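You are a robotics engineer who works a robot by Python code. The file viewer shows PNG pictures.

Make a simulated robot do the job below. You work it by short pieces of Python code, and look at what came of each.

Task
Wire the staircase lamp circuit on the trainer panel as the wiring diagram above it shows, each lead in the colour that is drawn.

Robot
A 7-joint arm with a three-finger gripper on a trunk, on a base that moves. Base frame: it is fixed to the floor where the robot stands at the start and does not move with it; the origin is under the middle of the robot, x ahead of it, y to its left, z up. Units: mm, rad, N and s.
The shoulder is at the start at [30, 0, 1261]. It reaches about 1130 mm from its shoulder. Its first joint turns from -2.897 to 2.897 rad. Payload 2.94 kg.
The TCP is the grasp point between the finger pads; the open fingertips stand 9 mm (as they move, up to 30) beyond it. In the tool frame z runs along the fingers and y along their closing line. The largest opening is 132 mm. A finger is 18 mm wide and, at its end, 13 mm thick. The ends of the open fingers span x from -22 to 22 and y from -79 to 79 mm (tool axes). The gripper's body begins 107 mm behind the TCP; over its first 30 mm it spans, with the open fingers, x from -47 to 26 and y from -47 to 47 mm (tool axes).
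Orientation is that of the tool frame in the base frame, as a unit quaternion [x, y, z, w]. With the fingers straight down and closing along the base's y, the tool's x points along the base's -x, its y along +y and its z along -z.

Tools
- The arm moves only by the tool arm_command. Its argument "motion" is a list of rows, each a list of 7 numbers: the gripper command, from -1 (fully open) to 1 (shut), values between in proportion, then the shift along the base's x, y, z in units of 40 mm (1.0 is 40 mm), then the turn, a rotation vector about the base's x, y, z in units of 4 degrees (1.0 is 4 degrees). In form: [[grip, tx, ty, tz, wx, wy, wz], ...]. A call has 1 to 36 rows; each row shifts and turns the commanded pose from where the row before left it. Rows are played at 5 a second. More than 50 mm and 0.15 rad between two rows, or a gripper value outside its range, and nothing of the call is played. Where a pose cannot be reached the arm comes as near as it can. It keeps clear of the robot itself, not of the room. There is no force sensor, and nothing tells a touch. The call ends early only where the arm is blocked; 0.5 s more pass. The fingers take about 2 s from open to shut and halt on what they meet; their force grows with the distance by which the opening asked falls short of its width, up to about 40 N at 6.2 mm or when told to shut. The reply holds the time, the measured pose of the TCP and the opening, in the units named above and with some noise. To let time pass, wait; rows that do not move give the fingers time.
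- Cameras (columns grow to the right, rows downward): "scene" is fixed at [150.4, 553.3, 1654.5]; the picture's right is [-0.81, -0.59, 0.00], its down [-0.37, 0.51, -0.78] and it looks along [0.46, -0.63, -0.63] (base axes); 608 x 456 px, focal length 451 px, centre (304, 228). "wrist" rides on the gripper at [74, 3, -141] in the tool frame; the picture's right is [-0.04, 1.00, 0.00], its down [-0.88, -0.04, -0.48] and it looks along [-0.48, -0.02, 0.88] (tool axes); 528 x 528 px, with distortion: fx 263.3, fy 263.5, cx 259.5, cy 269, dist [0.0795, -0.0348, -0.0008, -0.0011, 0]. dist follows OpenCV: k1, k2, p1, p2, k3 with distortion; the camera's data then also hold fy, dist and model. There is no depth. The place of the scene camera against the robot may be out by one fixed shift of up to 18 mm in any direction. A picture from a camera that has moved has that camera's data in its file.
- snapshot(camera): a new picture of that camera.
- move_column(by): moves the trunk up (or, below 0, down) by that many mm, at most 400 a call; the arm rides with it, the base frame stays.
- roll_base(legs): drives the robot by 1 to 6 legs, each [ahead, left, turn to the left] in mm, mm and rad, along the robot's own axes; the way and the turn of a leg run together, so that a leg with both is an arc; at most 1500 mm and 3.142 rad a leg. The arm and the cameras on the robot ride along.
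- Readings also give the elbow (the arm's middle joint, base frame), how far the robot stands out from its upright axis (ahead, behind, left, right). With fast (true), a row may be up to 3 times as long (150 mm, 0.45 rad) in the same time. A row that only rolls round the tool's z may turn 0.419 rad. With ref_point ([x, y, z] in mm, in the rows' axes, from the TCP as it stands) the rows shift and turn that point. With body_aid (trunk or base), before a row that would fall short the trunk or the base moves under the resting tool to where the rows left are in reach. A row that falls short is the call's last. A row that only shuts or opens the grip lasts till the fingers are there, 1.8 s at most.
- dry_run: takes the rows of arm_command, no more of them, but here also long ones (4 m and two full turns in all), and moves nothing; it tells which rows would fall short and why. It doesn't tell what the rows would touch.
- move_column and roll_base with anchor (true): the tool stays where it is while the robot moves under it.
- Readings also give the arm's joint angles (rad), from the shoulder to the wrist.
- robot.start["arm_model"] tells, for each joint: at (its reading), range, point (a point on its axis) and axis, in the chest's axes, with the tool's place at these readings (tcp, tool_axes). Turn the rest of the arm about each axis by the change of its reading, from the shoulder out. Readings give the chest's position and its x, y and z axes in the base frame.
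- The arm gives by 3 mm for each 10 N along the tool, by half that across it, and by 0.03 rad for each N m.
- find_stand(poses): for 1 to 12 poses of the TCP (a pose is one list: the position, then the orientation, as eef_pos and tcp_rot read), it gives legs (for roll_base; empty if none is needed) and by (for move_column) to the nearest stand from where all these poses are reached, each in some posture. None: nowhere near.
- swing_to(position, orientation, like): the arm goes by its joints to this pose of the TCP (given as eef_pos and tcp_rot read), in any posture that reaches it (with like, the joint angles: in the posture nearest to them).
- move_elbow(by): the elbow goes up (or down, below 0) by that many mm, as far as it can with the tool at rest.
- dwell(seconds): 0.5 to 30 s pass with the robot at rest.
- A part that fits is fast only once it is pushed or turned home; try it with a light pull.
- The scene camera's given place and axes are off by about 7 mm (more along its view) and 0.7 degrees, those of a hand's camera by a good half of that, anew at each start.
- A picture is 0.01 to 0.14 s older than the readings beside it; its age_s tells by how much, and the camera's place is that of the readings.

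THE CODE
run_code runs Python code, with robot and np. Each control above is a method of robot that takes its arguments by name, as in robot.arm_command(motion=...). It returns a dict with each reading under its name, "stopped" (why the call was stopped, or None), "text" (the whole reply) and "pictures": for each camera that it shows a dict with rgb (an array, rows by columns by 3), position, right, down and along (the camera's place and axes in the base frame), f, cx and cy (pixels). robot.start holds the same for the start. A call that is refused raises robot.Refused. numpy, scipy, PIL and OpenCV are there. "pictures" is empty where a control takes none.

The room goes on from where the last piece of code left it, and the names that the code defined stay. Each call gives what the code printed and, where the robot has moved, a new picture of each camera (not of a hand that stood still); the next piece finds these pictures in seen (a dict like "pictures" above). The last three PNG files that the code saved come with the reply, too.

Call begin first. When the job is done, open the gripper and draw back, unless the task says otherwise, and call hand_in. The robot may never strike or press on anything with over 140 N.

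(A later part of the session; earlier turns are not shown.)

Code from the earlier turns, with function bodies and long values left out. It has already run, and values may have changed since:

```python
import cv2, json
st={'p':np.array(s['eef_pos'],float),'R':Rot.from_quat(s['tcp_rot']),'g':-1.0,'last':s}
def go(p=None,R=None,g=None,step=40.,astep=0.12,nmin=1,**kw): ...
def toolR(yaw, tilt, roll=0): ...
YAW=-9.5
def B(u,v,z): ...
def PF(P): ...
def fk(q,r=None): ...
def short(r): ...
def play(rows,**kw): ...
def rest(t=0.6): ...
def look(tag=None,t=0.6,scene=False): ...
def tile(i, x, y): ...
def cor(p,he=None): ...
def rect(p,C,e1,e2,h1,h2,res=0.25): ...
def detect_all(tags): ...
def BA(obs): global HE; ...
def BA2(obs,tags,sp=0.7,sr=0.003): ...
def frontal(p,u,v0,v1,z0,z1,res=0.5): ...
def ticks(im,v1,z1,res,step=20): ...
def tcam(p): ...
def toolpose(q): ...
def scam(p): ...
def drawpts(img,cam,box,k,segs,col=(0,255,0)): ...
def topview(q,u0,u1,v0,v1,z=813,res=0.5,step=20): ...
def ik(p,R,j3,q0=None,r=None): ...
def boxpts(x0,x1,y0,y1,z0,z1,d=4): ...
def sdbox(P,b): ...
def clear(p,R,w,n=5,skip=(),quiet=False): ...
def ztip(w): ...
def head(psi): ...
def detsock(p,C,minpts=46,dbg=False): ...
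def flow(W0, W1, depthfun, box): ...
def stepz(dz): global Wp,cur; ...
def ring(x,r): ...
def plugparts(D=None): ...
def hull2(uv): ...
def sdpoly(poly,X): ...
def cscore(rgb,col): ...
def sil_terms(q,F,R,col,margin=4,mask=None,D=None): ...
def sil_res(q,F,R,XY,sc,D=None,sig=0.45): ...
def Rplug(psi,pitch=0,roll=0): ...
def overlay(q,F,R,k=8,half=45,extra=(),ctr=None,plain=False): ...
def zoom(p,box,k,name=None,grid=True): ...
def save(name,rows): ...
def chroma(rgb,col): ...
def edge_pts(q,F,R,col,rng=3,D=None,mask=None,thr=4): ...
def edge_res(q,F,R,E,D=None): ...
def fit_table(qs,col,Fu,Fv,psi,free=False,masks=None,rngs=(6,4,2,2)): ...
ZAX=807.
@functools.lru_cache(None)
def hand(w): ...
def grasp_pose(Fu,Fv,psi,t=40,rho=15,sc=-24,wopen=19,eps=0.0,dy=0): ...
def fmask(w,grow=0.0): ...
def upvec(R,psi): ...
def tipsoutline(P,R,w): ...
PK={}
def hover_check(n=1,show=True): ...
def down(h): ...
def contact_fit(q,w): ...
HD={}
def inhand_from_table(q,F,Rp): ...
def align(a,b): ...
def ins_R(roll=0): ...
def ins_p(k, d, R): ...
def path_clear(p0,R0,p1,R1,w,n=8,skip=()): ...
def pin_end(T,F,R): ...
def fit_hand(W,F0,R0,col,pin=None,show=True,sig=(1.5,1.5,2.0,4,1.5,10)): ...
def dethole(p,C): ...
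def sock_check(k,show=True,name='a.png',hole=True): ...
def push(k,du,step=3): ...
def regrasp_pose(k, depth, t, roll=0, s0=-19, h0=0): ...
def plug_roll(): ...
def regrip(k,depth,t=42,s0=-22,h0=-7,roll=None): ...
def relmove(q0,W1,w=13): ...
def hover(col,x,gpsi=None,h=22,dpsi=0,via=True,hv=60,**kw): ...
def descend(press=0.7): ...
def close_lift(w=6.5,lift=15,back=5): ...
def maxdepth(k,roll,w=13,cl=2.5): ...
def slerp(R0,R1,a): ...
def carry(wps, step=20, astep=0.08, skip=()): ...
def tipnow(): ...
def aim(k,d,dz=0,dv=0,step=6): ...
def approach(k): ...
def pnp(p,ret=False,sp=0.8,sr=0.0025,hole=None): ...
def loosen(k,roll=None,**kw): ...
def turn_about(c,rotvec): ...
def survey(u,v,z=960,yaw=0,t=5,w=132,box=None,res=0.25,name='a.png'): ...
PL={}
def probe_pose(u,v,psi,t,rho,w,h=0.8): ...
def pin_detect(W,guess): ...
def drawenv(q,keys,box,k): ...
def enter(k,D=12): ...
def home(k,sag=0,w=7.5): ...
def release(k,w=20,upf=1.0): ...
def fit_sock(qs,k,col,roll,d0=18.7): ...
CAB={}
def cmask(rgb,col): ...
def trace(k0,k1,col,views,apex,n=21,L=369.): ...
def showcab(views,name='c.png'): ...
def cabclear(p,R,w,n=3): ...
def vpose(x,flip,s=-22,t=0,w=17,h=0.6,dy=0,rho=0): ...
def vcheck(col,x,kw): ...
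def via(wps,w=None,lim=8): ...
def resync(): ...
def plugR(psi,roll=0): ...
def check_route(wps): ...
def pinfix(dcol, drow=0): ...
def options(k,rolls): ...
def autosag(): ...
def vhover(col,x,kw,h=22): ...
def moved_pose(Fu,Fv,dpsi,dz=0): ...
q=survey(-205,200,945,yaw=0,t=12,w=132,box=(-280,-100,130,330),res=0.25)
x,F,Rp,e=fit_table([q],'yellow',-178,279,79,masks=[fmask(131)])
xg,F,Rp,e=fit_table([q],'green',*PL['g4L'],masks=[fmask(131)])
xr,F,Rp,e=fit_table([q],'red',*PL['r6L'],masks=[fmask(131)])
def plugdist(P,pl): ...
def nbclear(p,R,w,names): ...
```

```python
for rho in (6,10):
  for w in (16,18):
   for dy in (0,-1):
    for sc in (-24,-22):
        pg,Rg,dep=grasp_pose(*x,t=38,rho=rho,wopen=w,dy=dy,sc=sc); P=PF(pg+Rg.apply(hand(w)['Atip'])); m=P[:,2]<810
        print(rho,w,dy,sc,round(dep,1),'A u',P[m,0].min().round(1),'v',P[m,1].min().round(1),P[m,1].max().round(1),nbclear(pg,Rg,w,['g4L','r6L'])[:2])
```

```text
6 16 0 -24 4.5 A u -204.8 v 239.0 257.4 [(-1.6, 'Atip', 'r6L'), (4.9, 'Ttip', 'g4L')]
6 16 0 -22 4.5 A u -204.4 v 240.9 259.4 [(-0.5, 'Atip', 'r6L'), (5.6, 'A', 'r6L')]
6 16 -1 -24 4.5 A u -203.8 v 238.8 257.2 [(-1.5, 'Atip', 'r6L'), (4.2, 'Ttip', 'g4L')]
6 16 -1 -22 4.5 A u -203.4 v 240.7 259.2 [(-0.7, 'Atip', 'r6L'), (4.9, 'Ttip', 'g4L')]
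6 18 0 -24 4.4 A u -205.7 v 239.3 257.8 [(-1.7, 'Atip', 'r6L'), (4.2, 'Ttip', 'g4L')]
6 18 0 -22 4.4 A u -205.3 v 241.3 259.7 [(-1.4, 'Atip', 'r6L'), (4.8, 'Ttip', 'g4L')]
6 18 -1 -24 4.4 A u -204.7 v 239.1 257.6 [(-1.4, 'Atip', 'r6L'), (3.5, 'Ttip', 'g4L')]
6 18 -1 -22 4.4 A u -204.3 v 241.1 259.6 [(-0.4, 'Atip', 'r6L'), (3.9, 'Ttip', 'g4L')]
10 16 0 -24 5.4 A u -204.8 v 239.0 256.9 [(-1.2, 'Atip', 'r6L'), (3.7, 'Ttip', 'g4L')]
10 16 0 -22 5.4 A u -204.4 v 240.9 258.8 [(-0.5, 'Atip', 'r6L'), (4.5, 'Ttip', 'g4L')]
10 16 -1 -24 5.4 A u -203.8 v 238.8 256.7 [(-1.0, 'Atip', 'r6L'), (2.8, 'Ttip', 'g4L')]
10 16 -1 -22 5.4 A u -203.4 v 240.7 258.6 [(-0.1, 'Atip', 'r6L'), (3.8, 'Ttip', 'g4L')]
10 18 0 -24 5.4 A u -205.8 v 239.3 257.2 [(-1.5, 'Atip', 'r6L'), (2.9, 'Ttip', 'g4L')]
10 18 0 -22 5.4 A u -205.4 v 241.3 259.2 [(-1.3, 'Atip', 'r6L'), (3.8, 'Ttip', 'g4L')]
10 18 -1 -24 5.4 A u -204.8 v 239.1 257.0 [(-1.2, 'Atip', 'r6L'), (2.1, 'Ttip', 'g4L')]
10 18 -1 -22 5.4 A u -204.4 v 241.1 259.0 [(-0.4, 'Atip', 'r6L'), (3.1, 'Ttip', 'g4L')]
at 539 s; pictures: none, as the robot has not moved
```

```python
via([((-215,215,930),toolR(YAW+45,28,5))],17)
hover('yellow',tuple(x),t=38,rho=10,sc=-24,wopen=17,dy=-0.8,h=16,via=True)
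```

```text
via [75.1]
clear: [(29.2, 'Btip', 'contactor'), (31.8, 'Btip', 'ringpart'), (42.4, 'Ttip', 'contactor'), (42.4, 'B', 'contactor'), (44.9, 'B', 'ringpart')]
path [np.float64(15.756924048195287), 75.1, 69.2, 63.4, 57.9, 52.3, 46.8, 41.5, 36.4, 31.6, 31.6, 29.2, 29.2, 15.8]
[0.082, 0.531, 0.349, 1.26, 0.78, 1.094, -1.639] 16.7
sockets [] fit [-179.026  274.147   79.517] (43, 0.46) to go (fwd,left,up) [  0.828   0.752 -15.232] rot [0.462 0.092 0.837] off [-1.54  -3.682 -0.887] depth 5.4
at 545 s; pictures: scene, wrist, a.png
```

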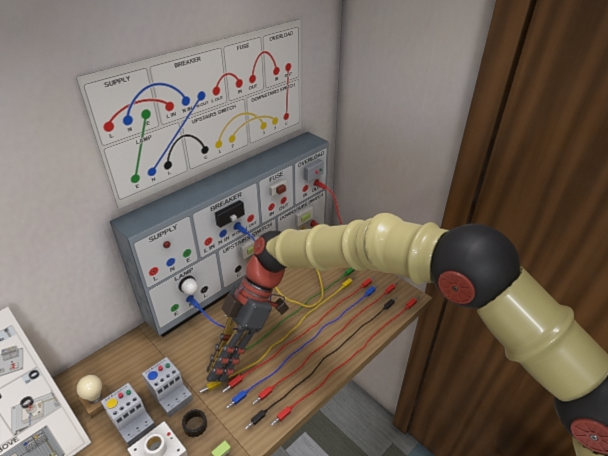

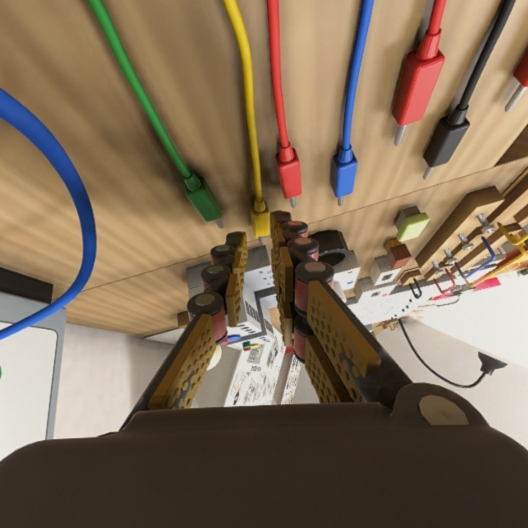

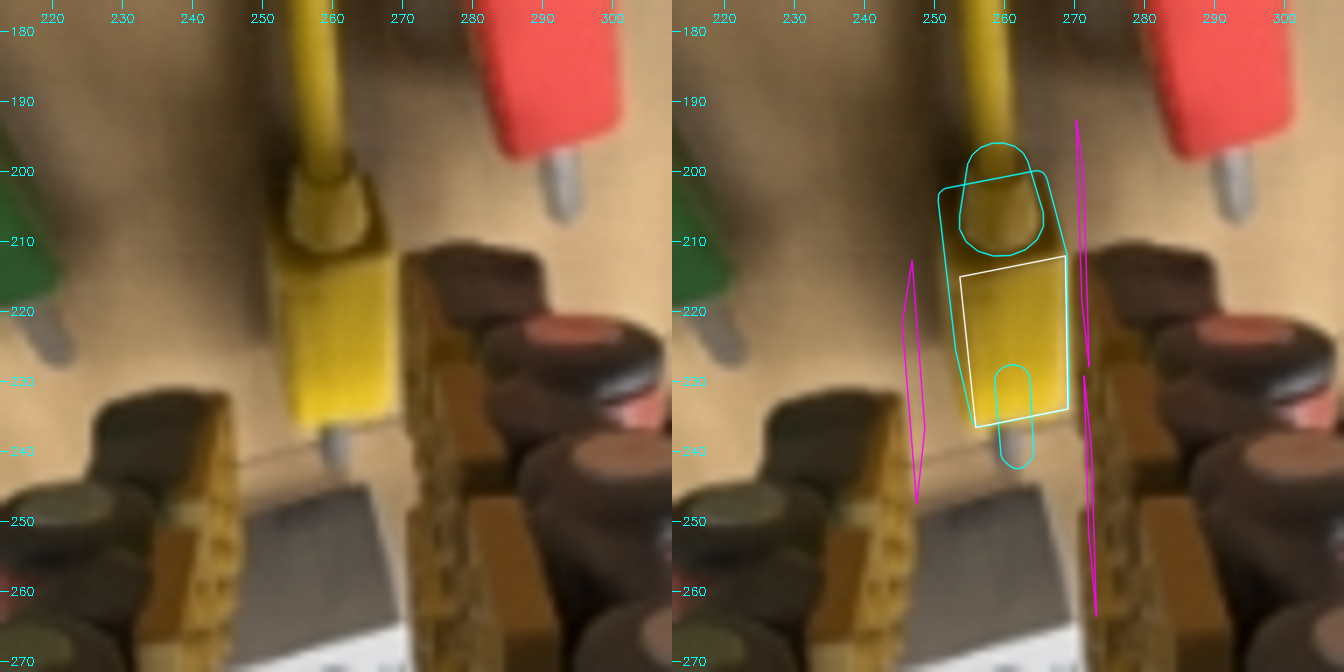

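```python
def descend2(fwd=5,press=0.7):
    up=upvec(PK['Rg'],PK['psi']); d=head(PK['psi'])
    c1=PK['pg']-PK['off']; Rc=PK['Roff'].inv()*PK['Rg']
    go(c1+up*9+d*fwd,Rc,step=8); PK['x']=PK['fit']; hover_check(show=False)
    c2=PK['pg']-PK['off']; lf=PK['Rg'].apply([0,1,0]); c=(c1+c2)/2; c=c+lf*((c2-c)@lf)
    go(c+d*fwd+up*0.8,step=5); go(c+up*0.8,step=3); go(c-up*press,step=3); PK['x']=PK['fit']; hover_check()
    PK['c']=contact_fit(PK['q'],PK['q']['r']['grip_width']); print('w',PK['q']['r']['grip_width'])
descend2()
```

```text
sockets [] fit [-178.932  278.132   78.658] (61, 0.37) to go (fwd,left,up) [ -1.606  -0.174 -11.842] rot [-0.136  0.052 -1.003] off [-2.231 -3.113  1.942] depth 5.4
sockets [] fit [-176.612  274.163   79.467] (60, 0.45) to go (fwd,left,up) [-1.623 -0.434 -0.088] rot [-0.183 -0.012 -0.189] off [ 0.666 -3.721  1.388] depth 5.4
low was 0.2 fit [-176.662  273.819   79.529] (60, 0.46) sc -22.0 thumb corner above axis 0.8
w 16.7
at 549 s; pictures: scene, wrist, a.png
```

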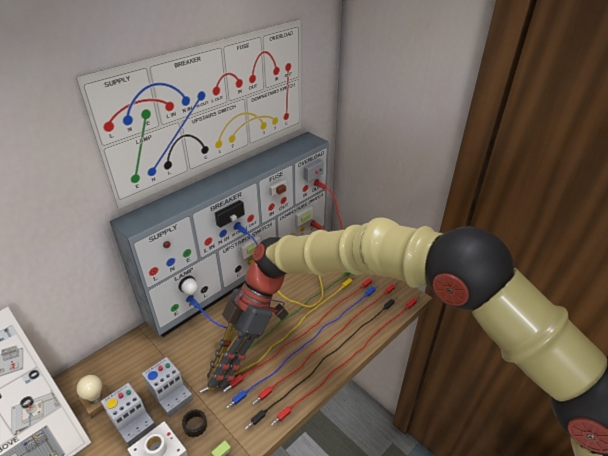

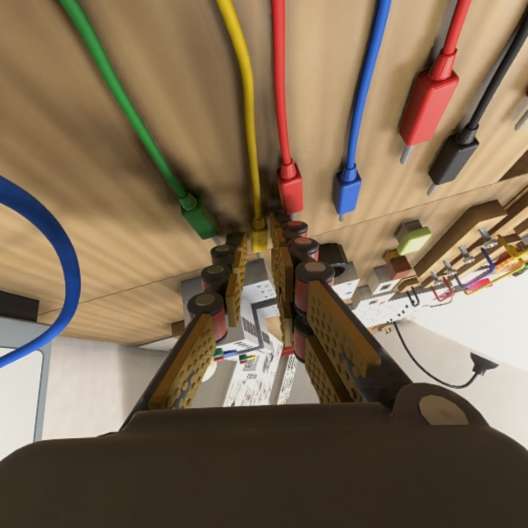

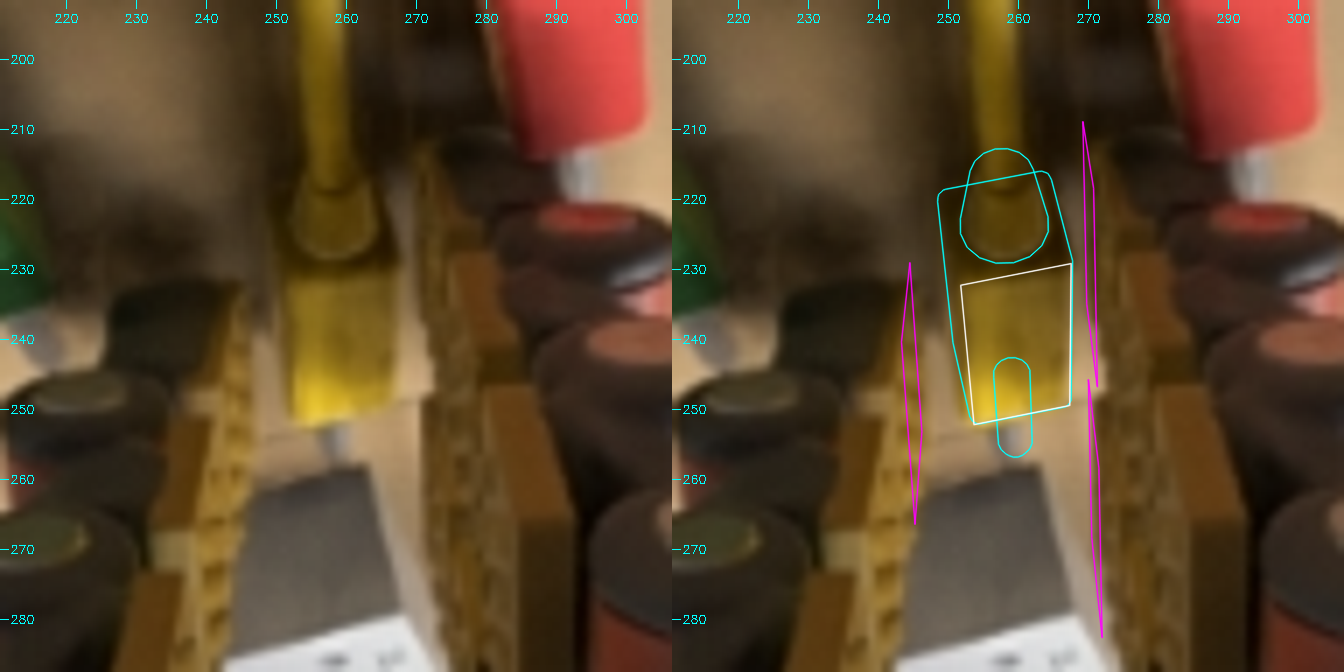

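```python
go(st['p']-head(PK['psi'])*1.6,step=3); PK['x']=PK['fit']; hover_check(show=False)
PK['c']=contact_fit(PK['q'],PK['q']['r']['grip_width'])
close_lift(lift=15,back=0)
```

```text
sockets [] fit [-177.587  275.049   79.188] (60, 0.46) to go (fwd,left,up) [-0.36  -0.98   0.133] rot [-0.165  0.019 -0.459] off [-0.973 -2.391  1.265] depth 5.4
low was 0.1 fit [-177.602  274.937   79.206] (60, 0.46) sc -23.5 thumb corner above axis 0.7
w 13.0 13.0
pin seen at [257.957 258.415] 0.14
in hand: change [ 0.59  -0.838 -0.316 -0.33  -0.355  4.376] 58 0.48 tip [-24.285  -0.995  52.859] end px [258.178 258.387] tilt 37.7 yaw -0.3
at 554 s; pictures: scene, wrist, b.png
```

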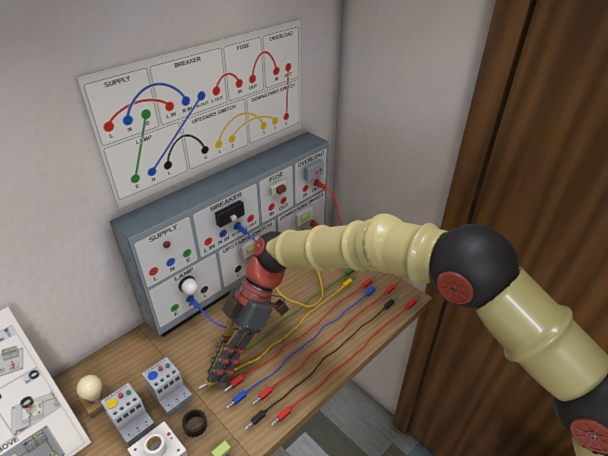

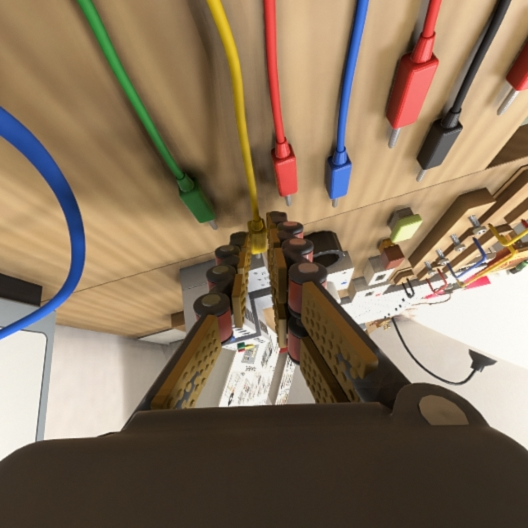

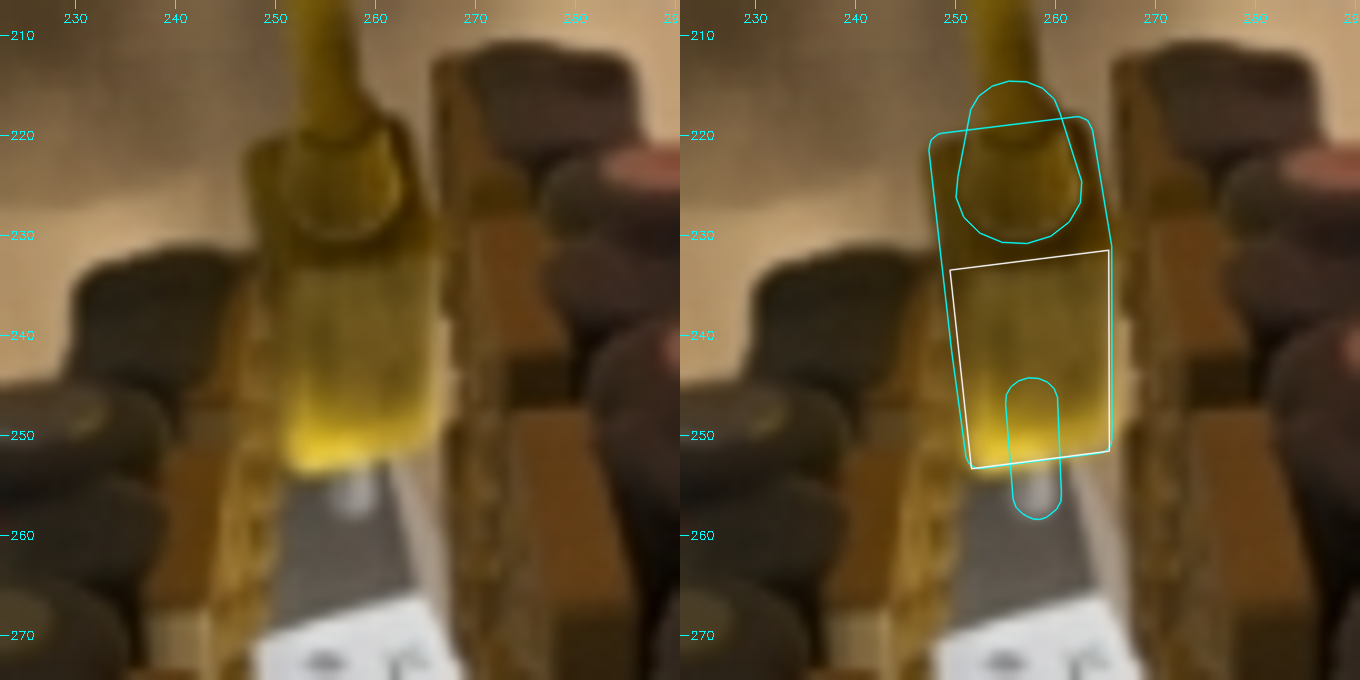

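```python
options('U2',[-10,0,10,20,25,30,35,40])
print(tipnow())
for k,P in CAB.items(): print(k,PF(P)[::2].round().astype(int).tolist())
```

```text
-10 13.1 [(6, 'palm', 'LN-BNO'), (9, 'B', 'LN-BNO')] [(23, 'Atip', 'U1-D1')]
0 11.7 [(20, 'Atip', 'U1-D1'), (21, 'A', 'U1-D1')] [(23, 'Atip', 'U1-D1')]
10 9.5 [(19, 'Atip', 'U1-D1'), (25, 'A', 'U1-D1')] [(24, 'Atip', 'U1-D1')]
20 7.5 [(18, 'Atip', 'U1-D1'), (30, 'A', 'U1-D1')] [(26, 'Atip', 'U1-D1')]
25 15.3 [(19, 'Atip', 'U1-D1'), (32, 'A', 'U1-D1')] [(27, 'Atip', 'U1-D1')]
30 15.3 [(19, 'Atip', 'U1-D1'), (34, 'A', 'U1-D1')] [(28, 'Atip', 'U1-D1')]
35 15.3 [(20, 'Atip', 'U1-D1'), (36, 'A', 'U1-D1')] [(30, 'Atip', 'U1-D1')]
40 15.3 [(21, 'Atip', 'U1-D1'), (22, 'palm', 'DC-OO')] [(26, 'palm', 'DC-OO')]
[-172.616  296.094  821.349]
LN-BNO [[-38, 192, 876], [-75, 191, 871], [-110, 181, 864], [-138, 156, 861], [-156, 125, 869], [-162, 97, 890], [-152, 75, 918], [-132, 57, 945], [-104, 47, 970], [-73, 41, 992], [-38, 40, 1006]]
DC-OO [[-38, -210, 876], [-75, -207, 872], [-108, -193, 872], [-142, -180, 870], [-176, -172, 875], [-168, -160, 906], [-146, -169, 932], [-123, -185, 955], [-98, -200, 976], [-71, -216, 994], [-38, -222, 1006]]
U1-D1 [[-38, 12, 876], [-76, 12, 868], [-112, 13, 854], [-144, 2, 835], [-168, -20, 817], [-176, -51, 804], [-160, -84, 803], [-132, -107, 813], [-101, -122, 832], [-70, -127, 855], [-38, -130, 876]]
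at 554 s; pictures: none, as the robot has not moved
```

```python
wps=[((-185,280,850),plugR(72,10)),((-205,215,865),plugR(52,10)),((-205,130,875),plugR(32,15)),((-190,45,880),plugR(14,22)),((-150,-20,880),plugR(2,28)),((-90,-28,878),plugR(0,28)),((-28,-28.3,875.8),ins_R(28))]
check_route(wps)
```

```text
(-185, 280, 850) 13.9 (21, 'cam', 'LN-BNO')
(-205, 215, 865) 43.1 (53, 'palm', 'LN-BNO')
(-205, 130, 875) 58.1 (54, 'Ttip', 'LN-BNO')
(-190, 45, 880) 68.9 (54, 'Btip', 'LN-BNO')
(-150, -20, 880) 70.9 (61, 'Btip', 'LN-BNO')
(-90, -28, 878) 68.9 (42, 'Atip', 'U1-D1')
(-28, -28.3, 875.8) 29.0 (23, 'Atip', 'U1-D1')
at 554 s; pictures: none, as the robot has not moved
```

```python
carry(wps[:5],step=15); W=look(scene=True); S1=W['S']
carry(wps[5:],step=15)
HD['k']='U2'; sock_check('U2')
save('c.png',[[cv2.resize(np.ascontiguousarray(S1['rgb'][200:456,130:450]),None,fx=3,fy=3,interpolation=cv2.INTER_CUBIC)]])
```

```text
path [13.9, 43.1, 58.1, 68.9, 70.9]
[0.471, 0.089, 0.487, 1.71, 1.183, 0.644, -1.098] 12.1
path [68.9, 29.0]
[0.417, 0.375, 0.377, 1.417, 1.052, 0.637, -0.866] 12.1
BLI,BNI,LL,UC,D2,U2 | tip-socket [-27.61  -0.93  -0.27] axis [ 0.1 -0.2] tip off [ 0.4 -0.9 -0.3] w 12.1
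at 563 s; pictures: scene, wrist, a.png, c.png
```

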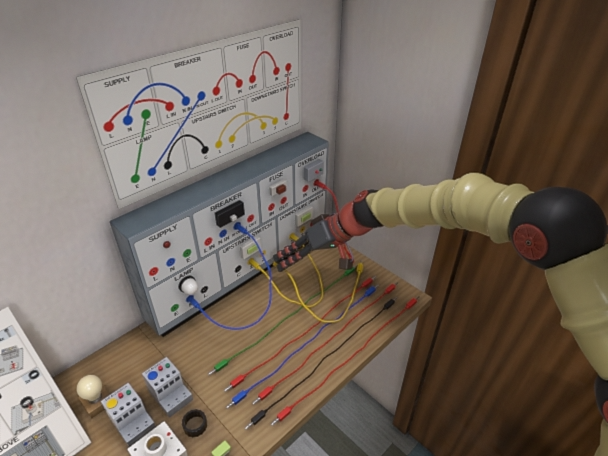

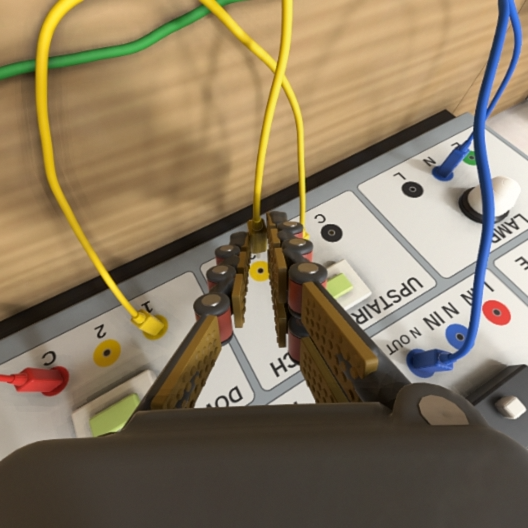

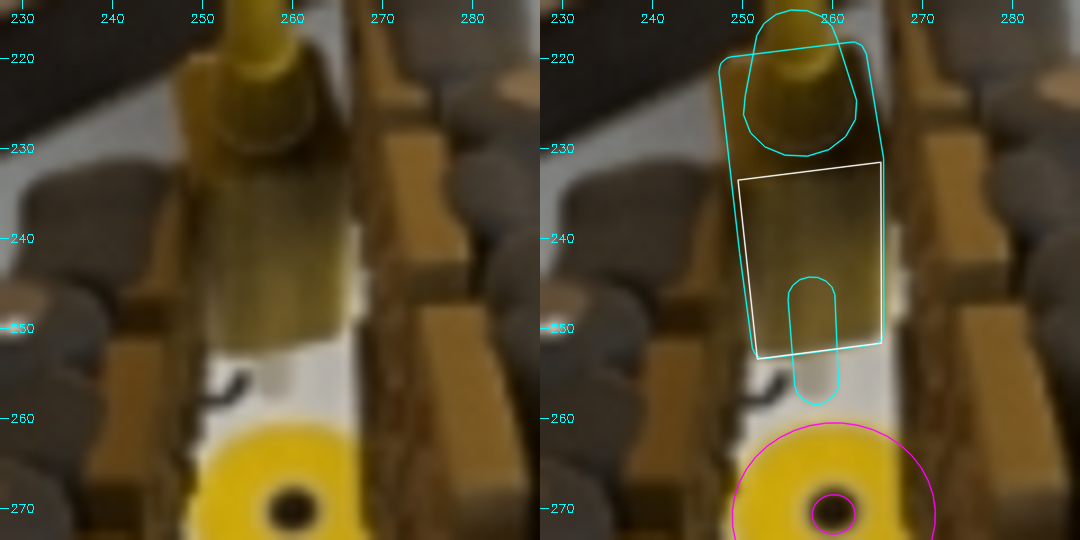

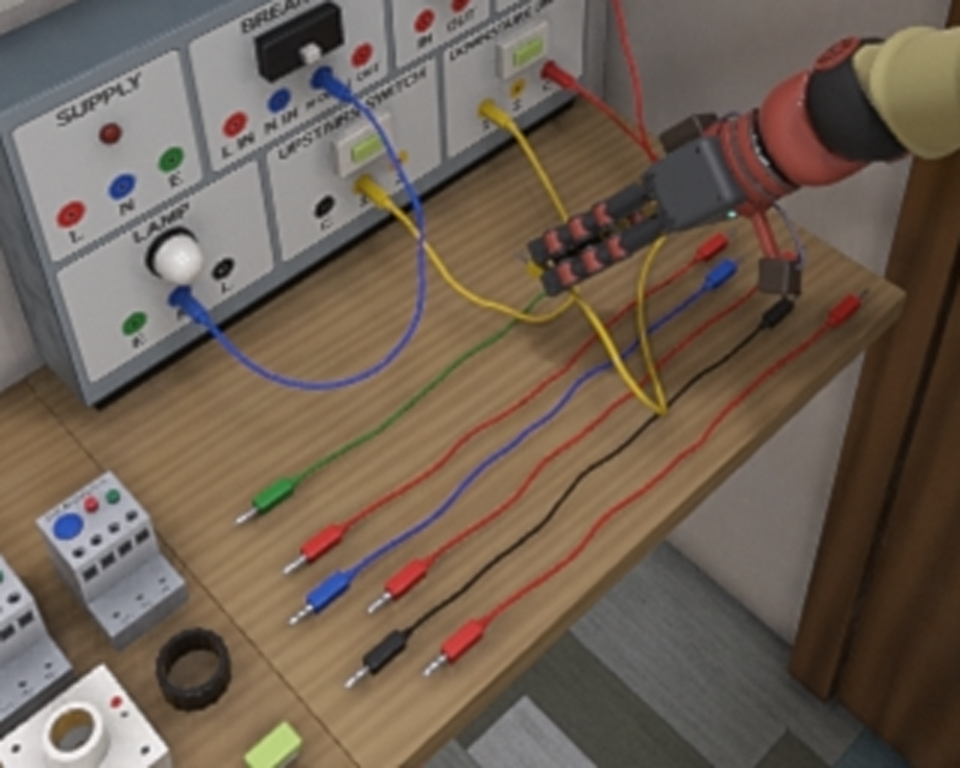

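```python
pinfix(-0.2,-0.4); approach('U2')
```

```text
BLI,LE,LL,UC,D2,U2 | tip-socket [-13.61  -0.84   0.84] axis [ 0.1 -0.2] tip off [-0.2 -1.7  0.5] w 12.1
BNI,LE,LL,UC,D2,U2 | tip-socket [-8.31  0.31 -0.3 ] axis [ 0.1 -0.3] tip off [-0.5 -1.4  0.2] w 12.1
BNI,LE,LL,UC,D2 | tip-socket [-3.15  0.67 -0.22] axis [ 0.1 -0.3] tip off [-0.7 -0.8  0. ] w 12.1
at 568 s; pictures: scene, wrist, a.png
```

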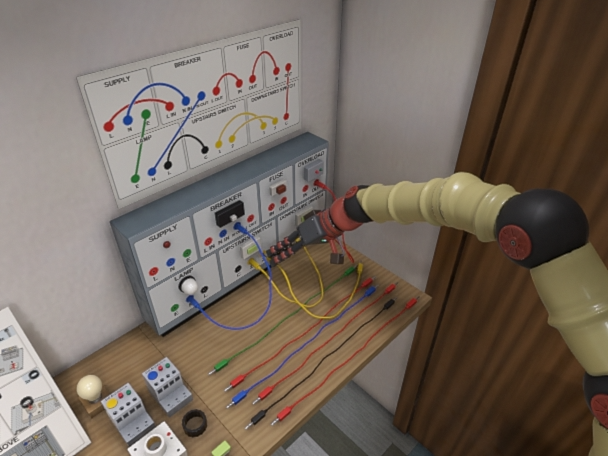

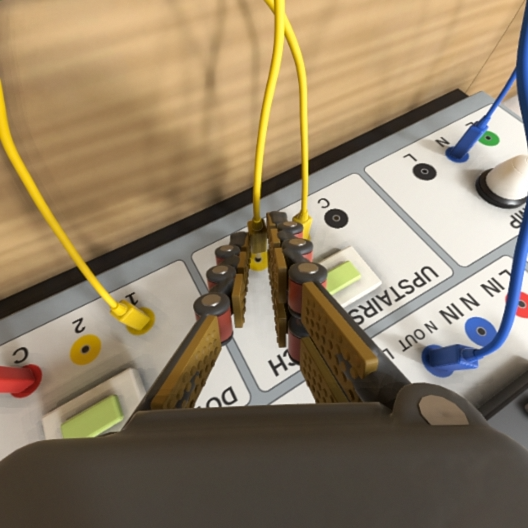

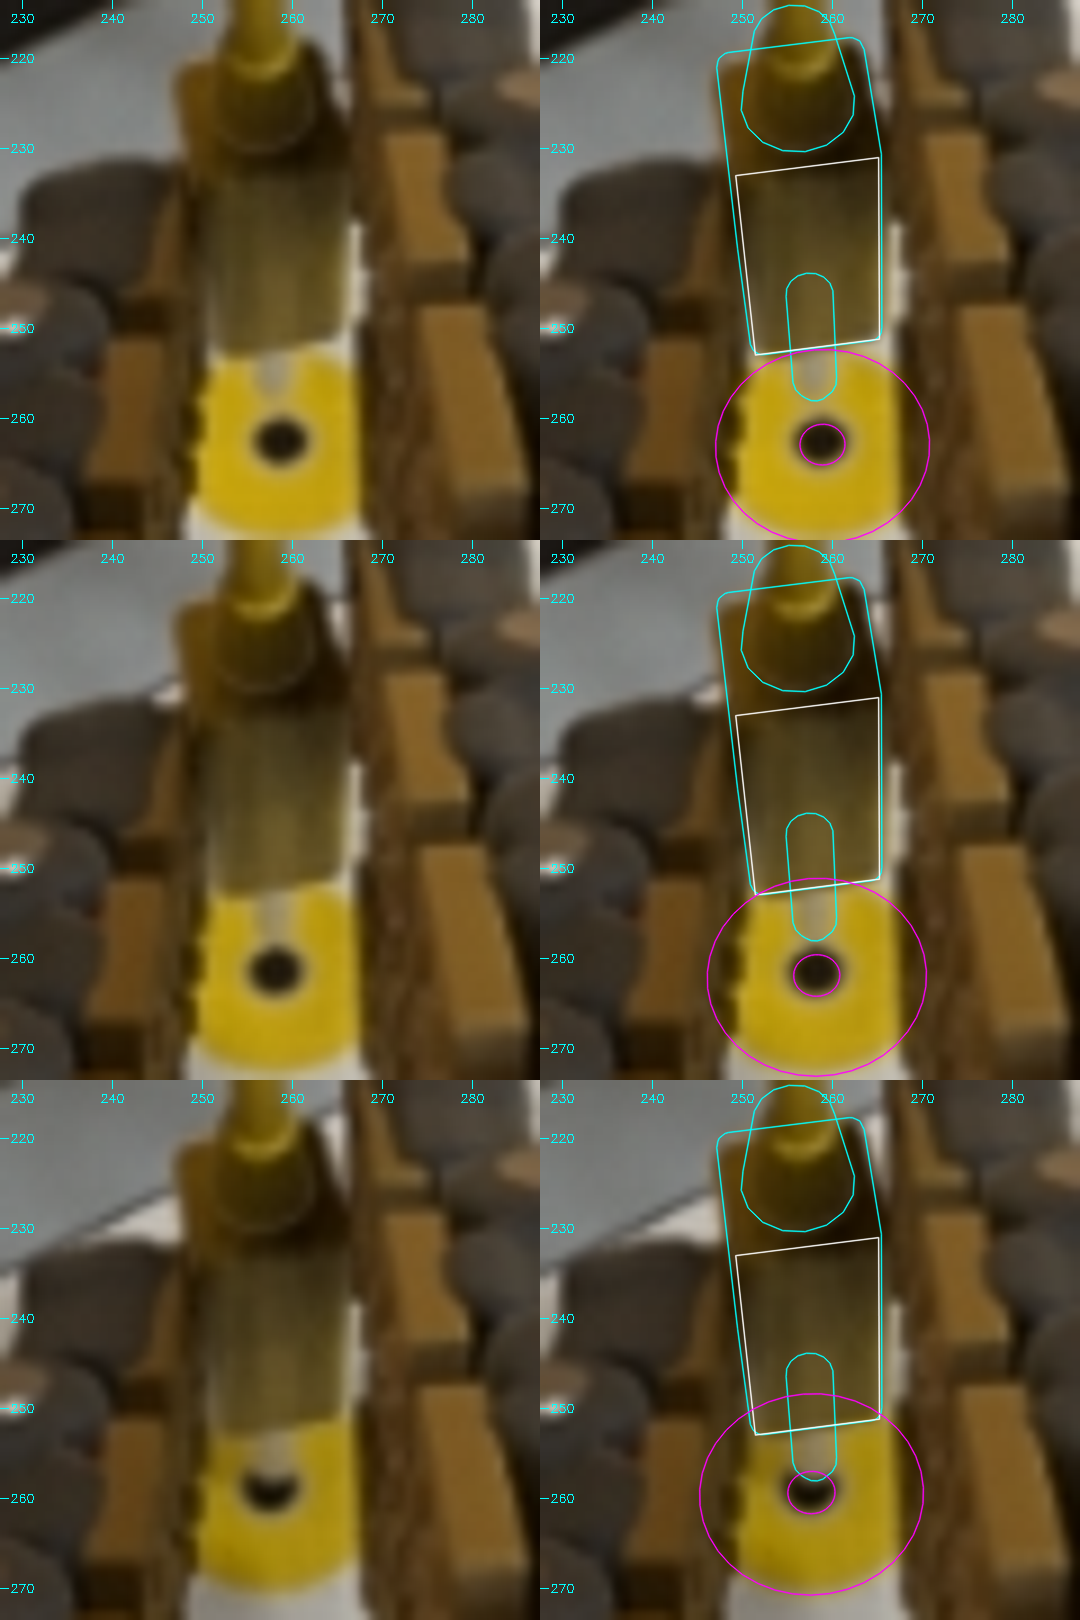

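```python
ok=enter('U2',11.8); print(ok,HD['e'])
```

```text
BNI,LE,LL,UC,D2 | tip-socket [1.26 0.5  0.27] axis [ 0.1 -0.3] tip off [-0.4 -0.3  0.3] w 12.1
BNI,LE,LL,UC,D2 | tip-socket [4.26 0.1  0.14] axis [ 0.1 -0.4] tip off [-0.9 -0.7  0.2] w 12.1
BNI,LE,LL,UC,D2 | tip-socket [7.41 0.09 0.11] axis [ 0.1 -0.4] tip off [-1.3 -0.7  0.1] w 12.1
BNI,LE,LL,UC,D2 | tip-socket [10.48  0.09  0.05] axis [ 0.1 -0.4] tip off [-1.7 -0.7  0.1] w 12.1
BNI,LE,LL,UC,D2 | tip-socket [11.23  0.1   0.09] axis [ 0.2 -0.5] tip off [-2.3 -0.7  0.1] w 12.1
True [11.225  0.103  0.091]
at 574 s; pictures: scene, wrist, b.png
```

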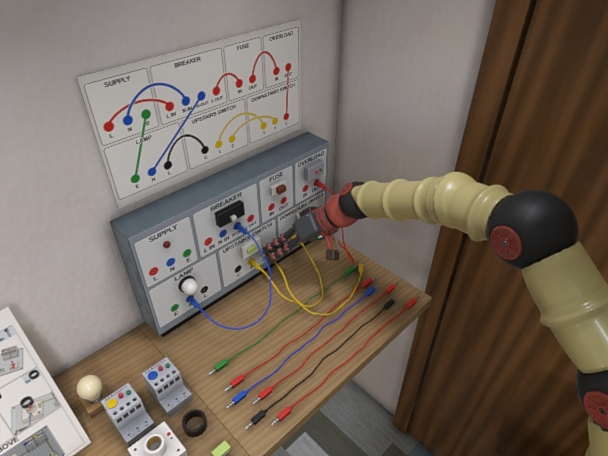

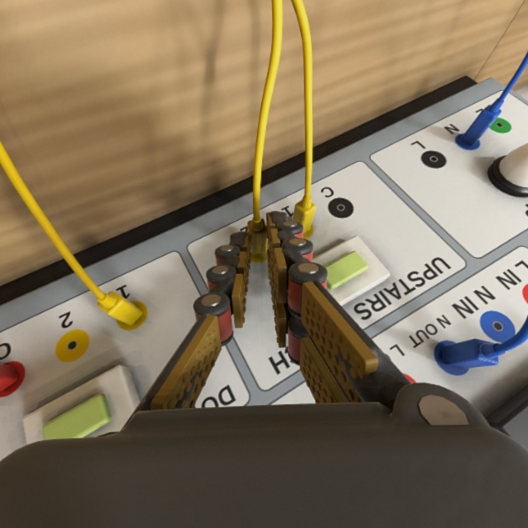

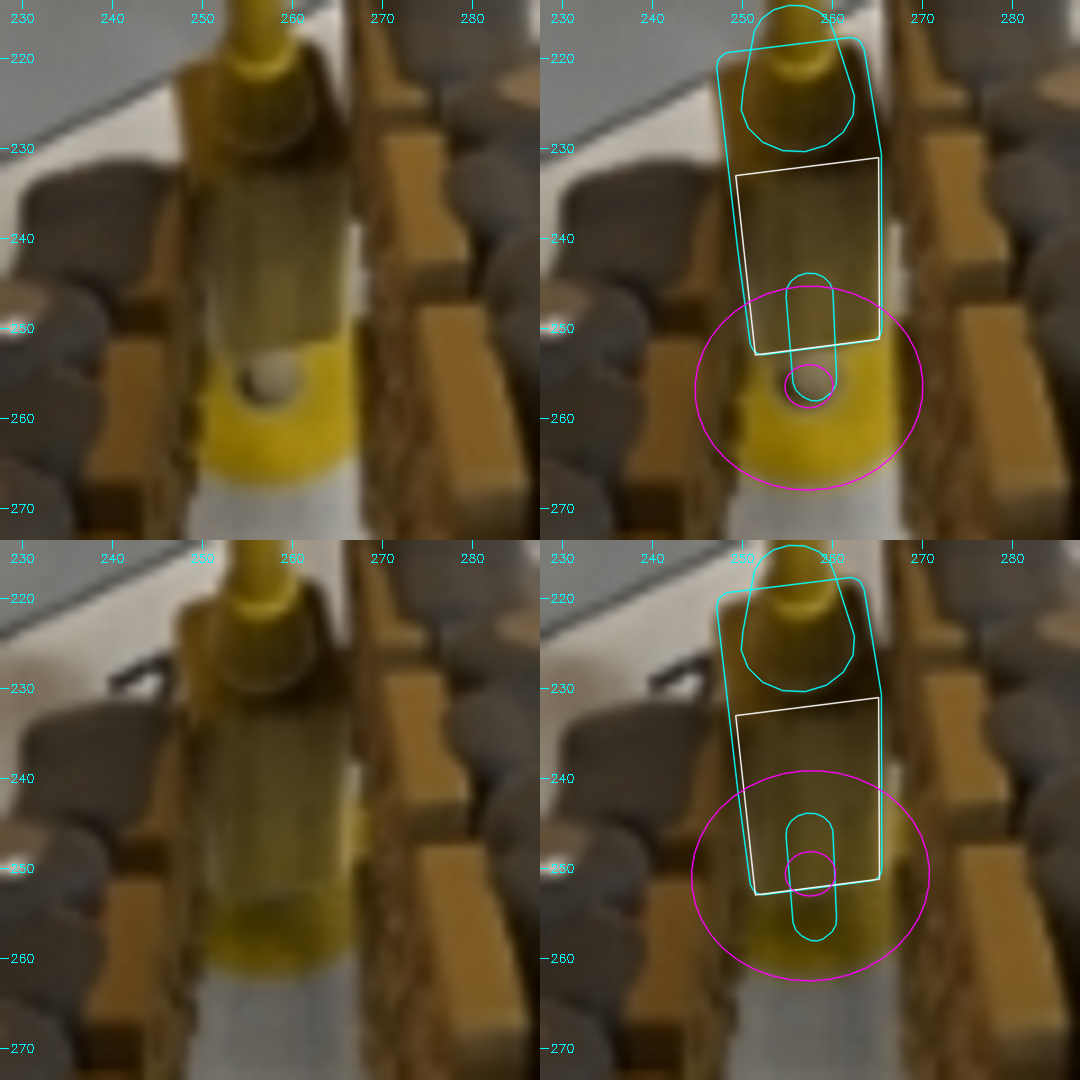

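```python
print(plug_roll())
for ro in (20,23,26):
    p,R=regrasp_pose('U2',18.7,42,ro,-22,-7); print(ro,end=' '); clear(p,R,11,3); 
    p,R=regrasp_pose('U2',11.3,42,ro,-22,-7); clear(p,R,18,3); print(cabclear(p,R,18,2))
loosen('U2',roll=23)
```

```text
22.311371277718013
20 clear: [(5.7, 'Btip', 'panel'), (7.7, 'Btip', 'swU'), (8.0, 'B', 'swU')]
clear: [(6.6, 'Atip', 'U1'), (10.6, 'Btip', 'U1'), (12.1, 'Btip', 'swU')]
[(15, 'Atip', 'U1-D1'), (16, 'A', 'U1-D1')]
23 clear: [(5.7, 'Btip', 'panel'), (7.6, 'Btip', 'swU'), (8.3, 'B', 'swU')]
clear: [(5.7, 'Atip', 'U1'), (10.8, 'Btip', 'U1'), (11.6, 'Btip', 'swU')]
[(14, 'Atip', 'U1-D1'), (17, 'A', 'U1-D1')]
26 clear: [(5.7, 'Btip', 'panel'), (7.8, 'Btip', 'swU'), (8.1, 'Atip', 'U1')]
clear: [(5.1, 'Atip', 'U1'), (11.0, 'Btip', 'U1'), (11.1, 'Btip', 'swU')]
[(13, 'Atip', 'U1-D1'), (18, 'A', 'U1-D1')]
BNI,LE,LL,UC,D2 | tip-socket [11.11  0.04  0.31] axis [ 0.1 -0.4] tip off [-0.8 -0.7  0.3] w 18.1
roll 23 clear: [(5.7, 'Btip', 'panel'), (7.6, 'Btip', 'swU'), (8.3, 'B', 'swU'), (9.1, 'Atip', 'U1')]
BNI,LL,UC,D2 | tip-socket [11.41 -0.77  0.01] axis [-0.1  0.3] tip off [-0.5 -1.5  0.3] w 18.1
at 579 s; pictures: scene, wrist, a.png
```

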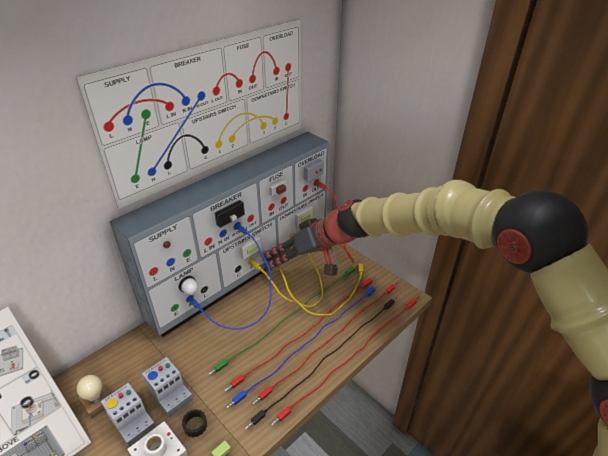

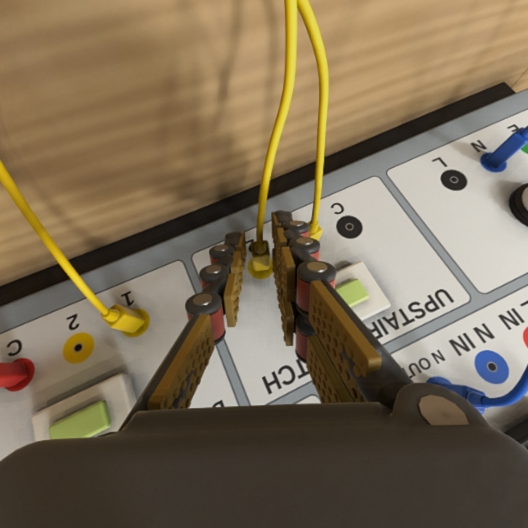

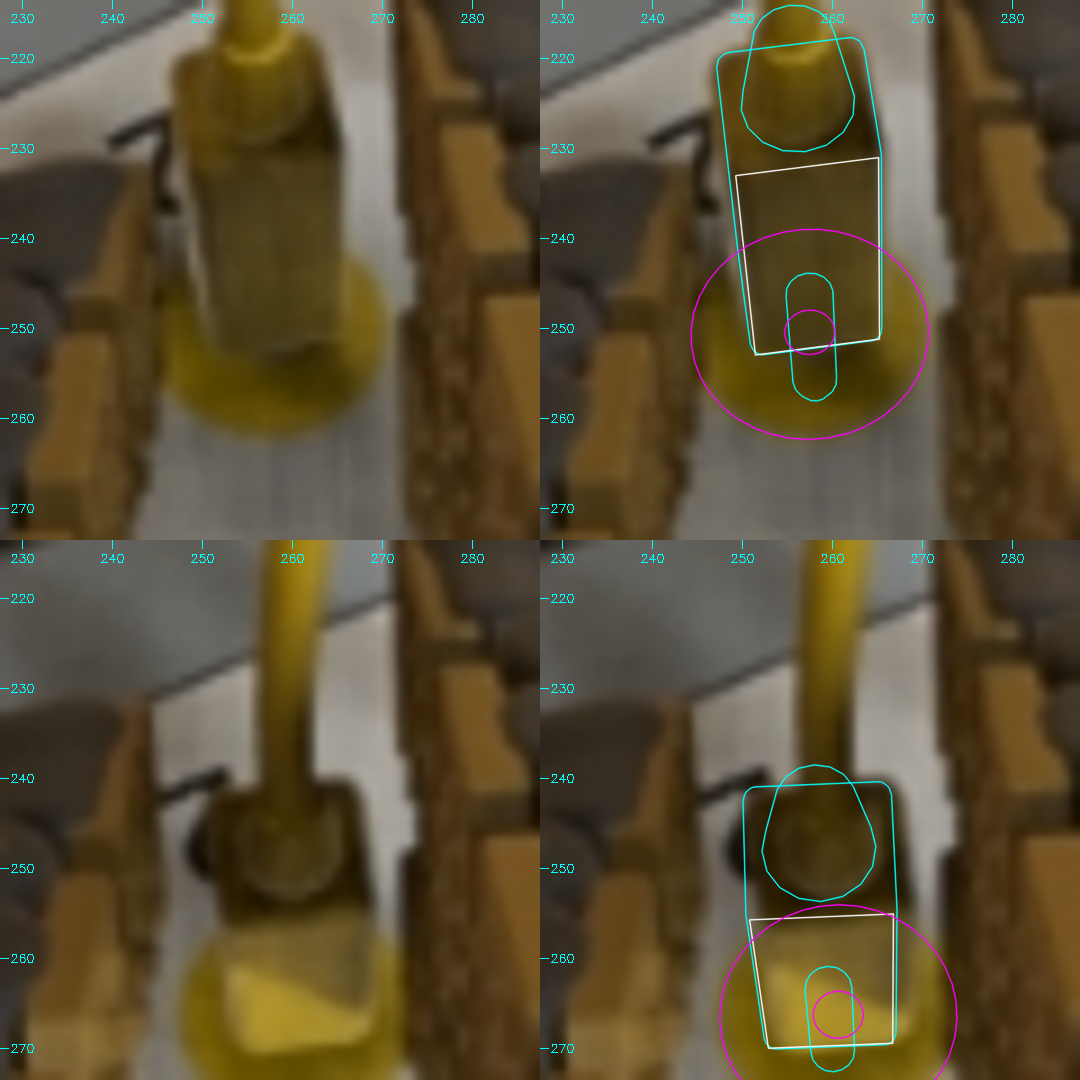

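```python
print(home('U2',sag=1))
```

```text
BNI,LL,UC,D2 | tip-socket [10.96 -0.08  0.4 ] axis [ 0.3 -0.6] tip off [-0.9 -1.7  0.9] w 11.8
BNI,LL,UC,D2 | tip-socket [17.2  -0.01  0.22] axis [ 0.4 -1. ] tip off [-6.7 -1.6  0.7] w 11.8
push log (asked, moved) [(3.0, 0.9), (6.0, 2.0), (8.0, 6.0), (10.0, 6.4), (12.0, 6.3)] depth 11.0 -> 17.3 17.2 pull moved -0.13 after -0.06 n 81
True
at 591 s; pictures: scene, wrist, b.png
```

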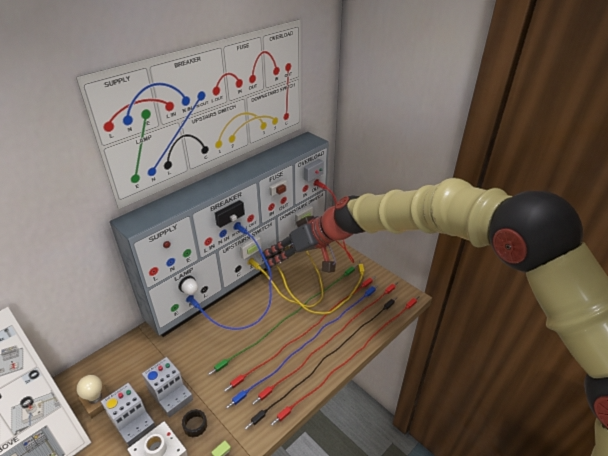

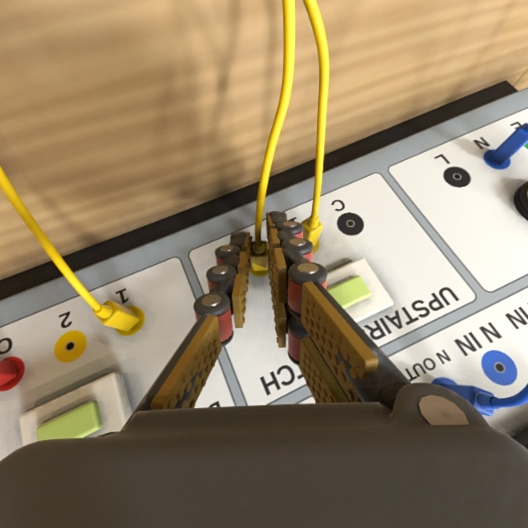

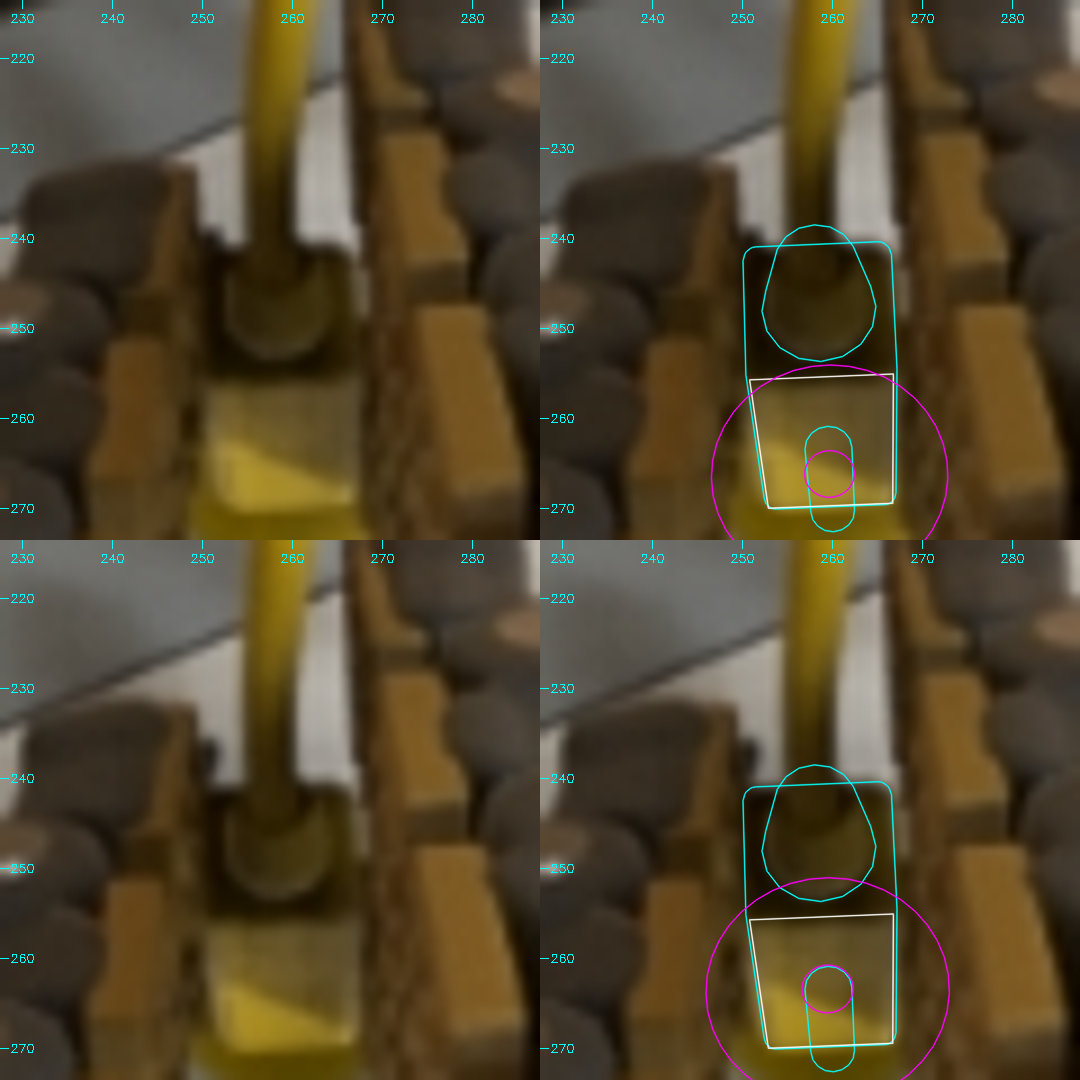

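```python
release('U2')
via([((-150,-70,965),toolR(YAW,30,10))],20)
q=survey(-225,-100,985,yaw=0,t=14,w=132,box=(-330,-60,-290,20),res=0.35)
q1=q
```

```text
retreat [4.7, 9.1, 13.9, 13.9, 29.3, 47.4]
via [38.5]
['UC', 'D2']
at 598 s; pictures: scene, wrist, a.png
```

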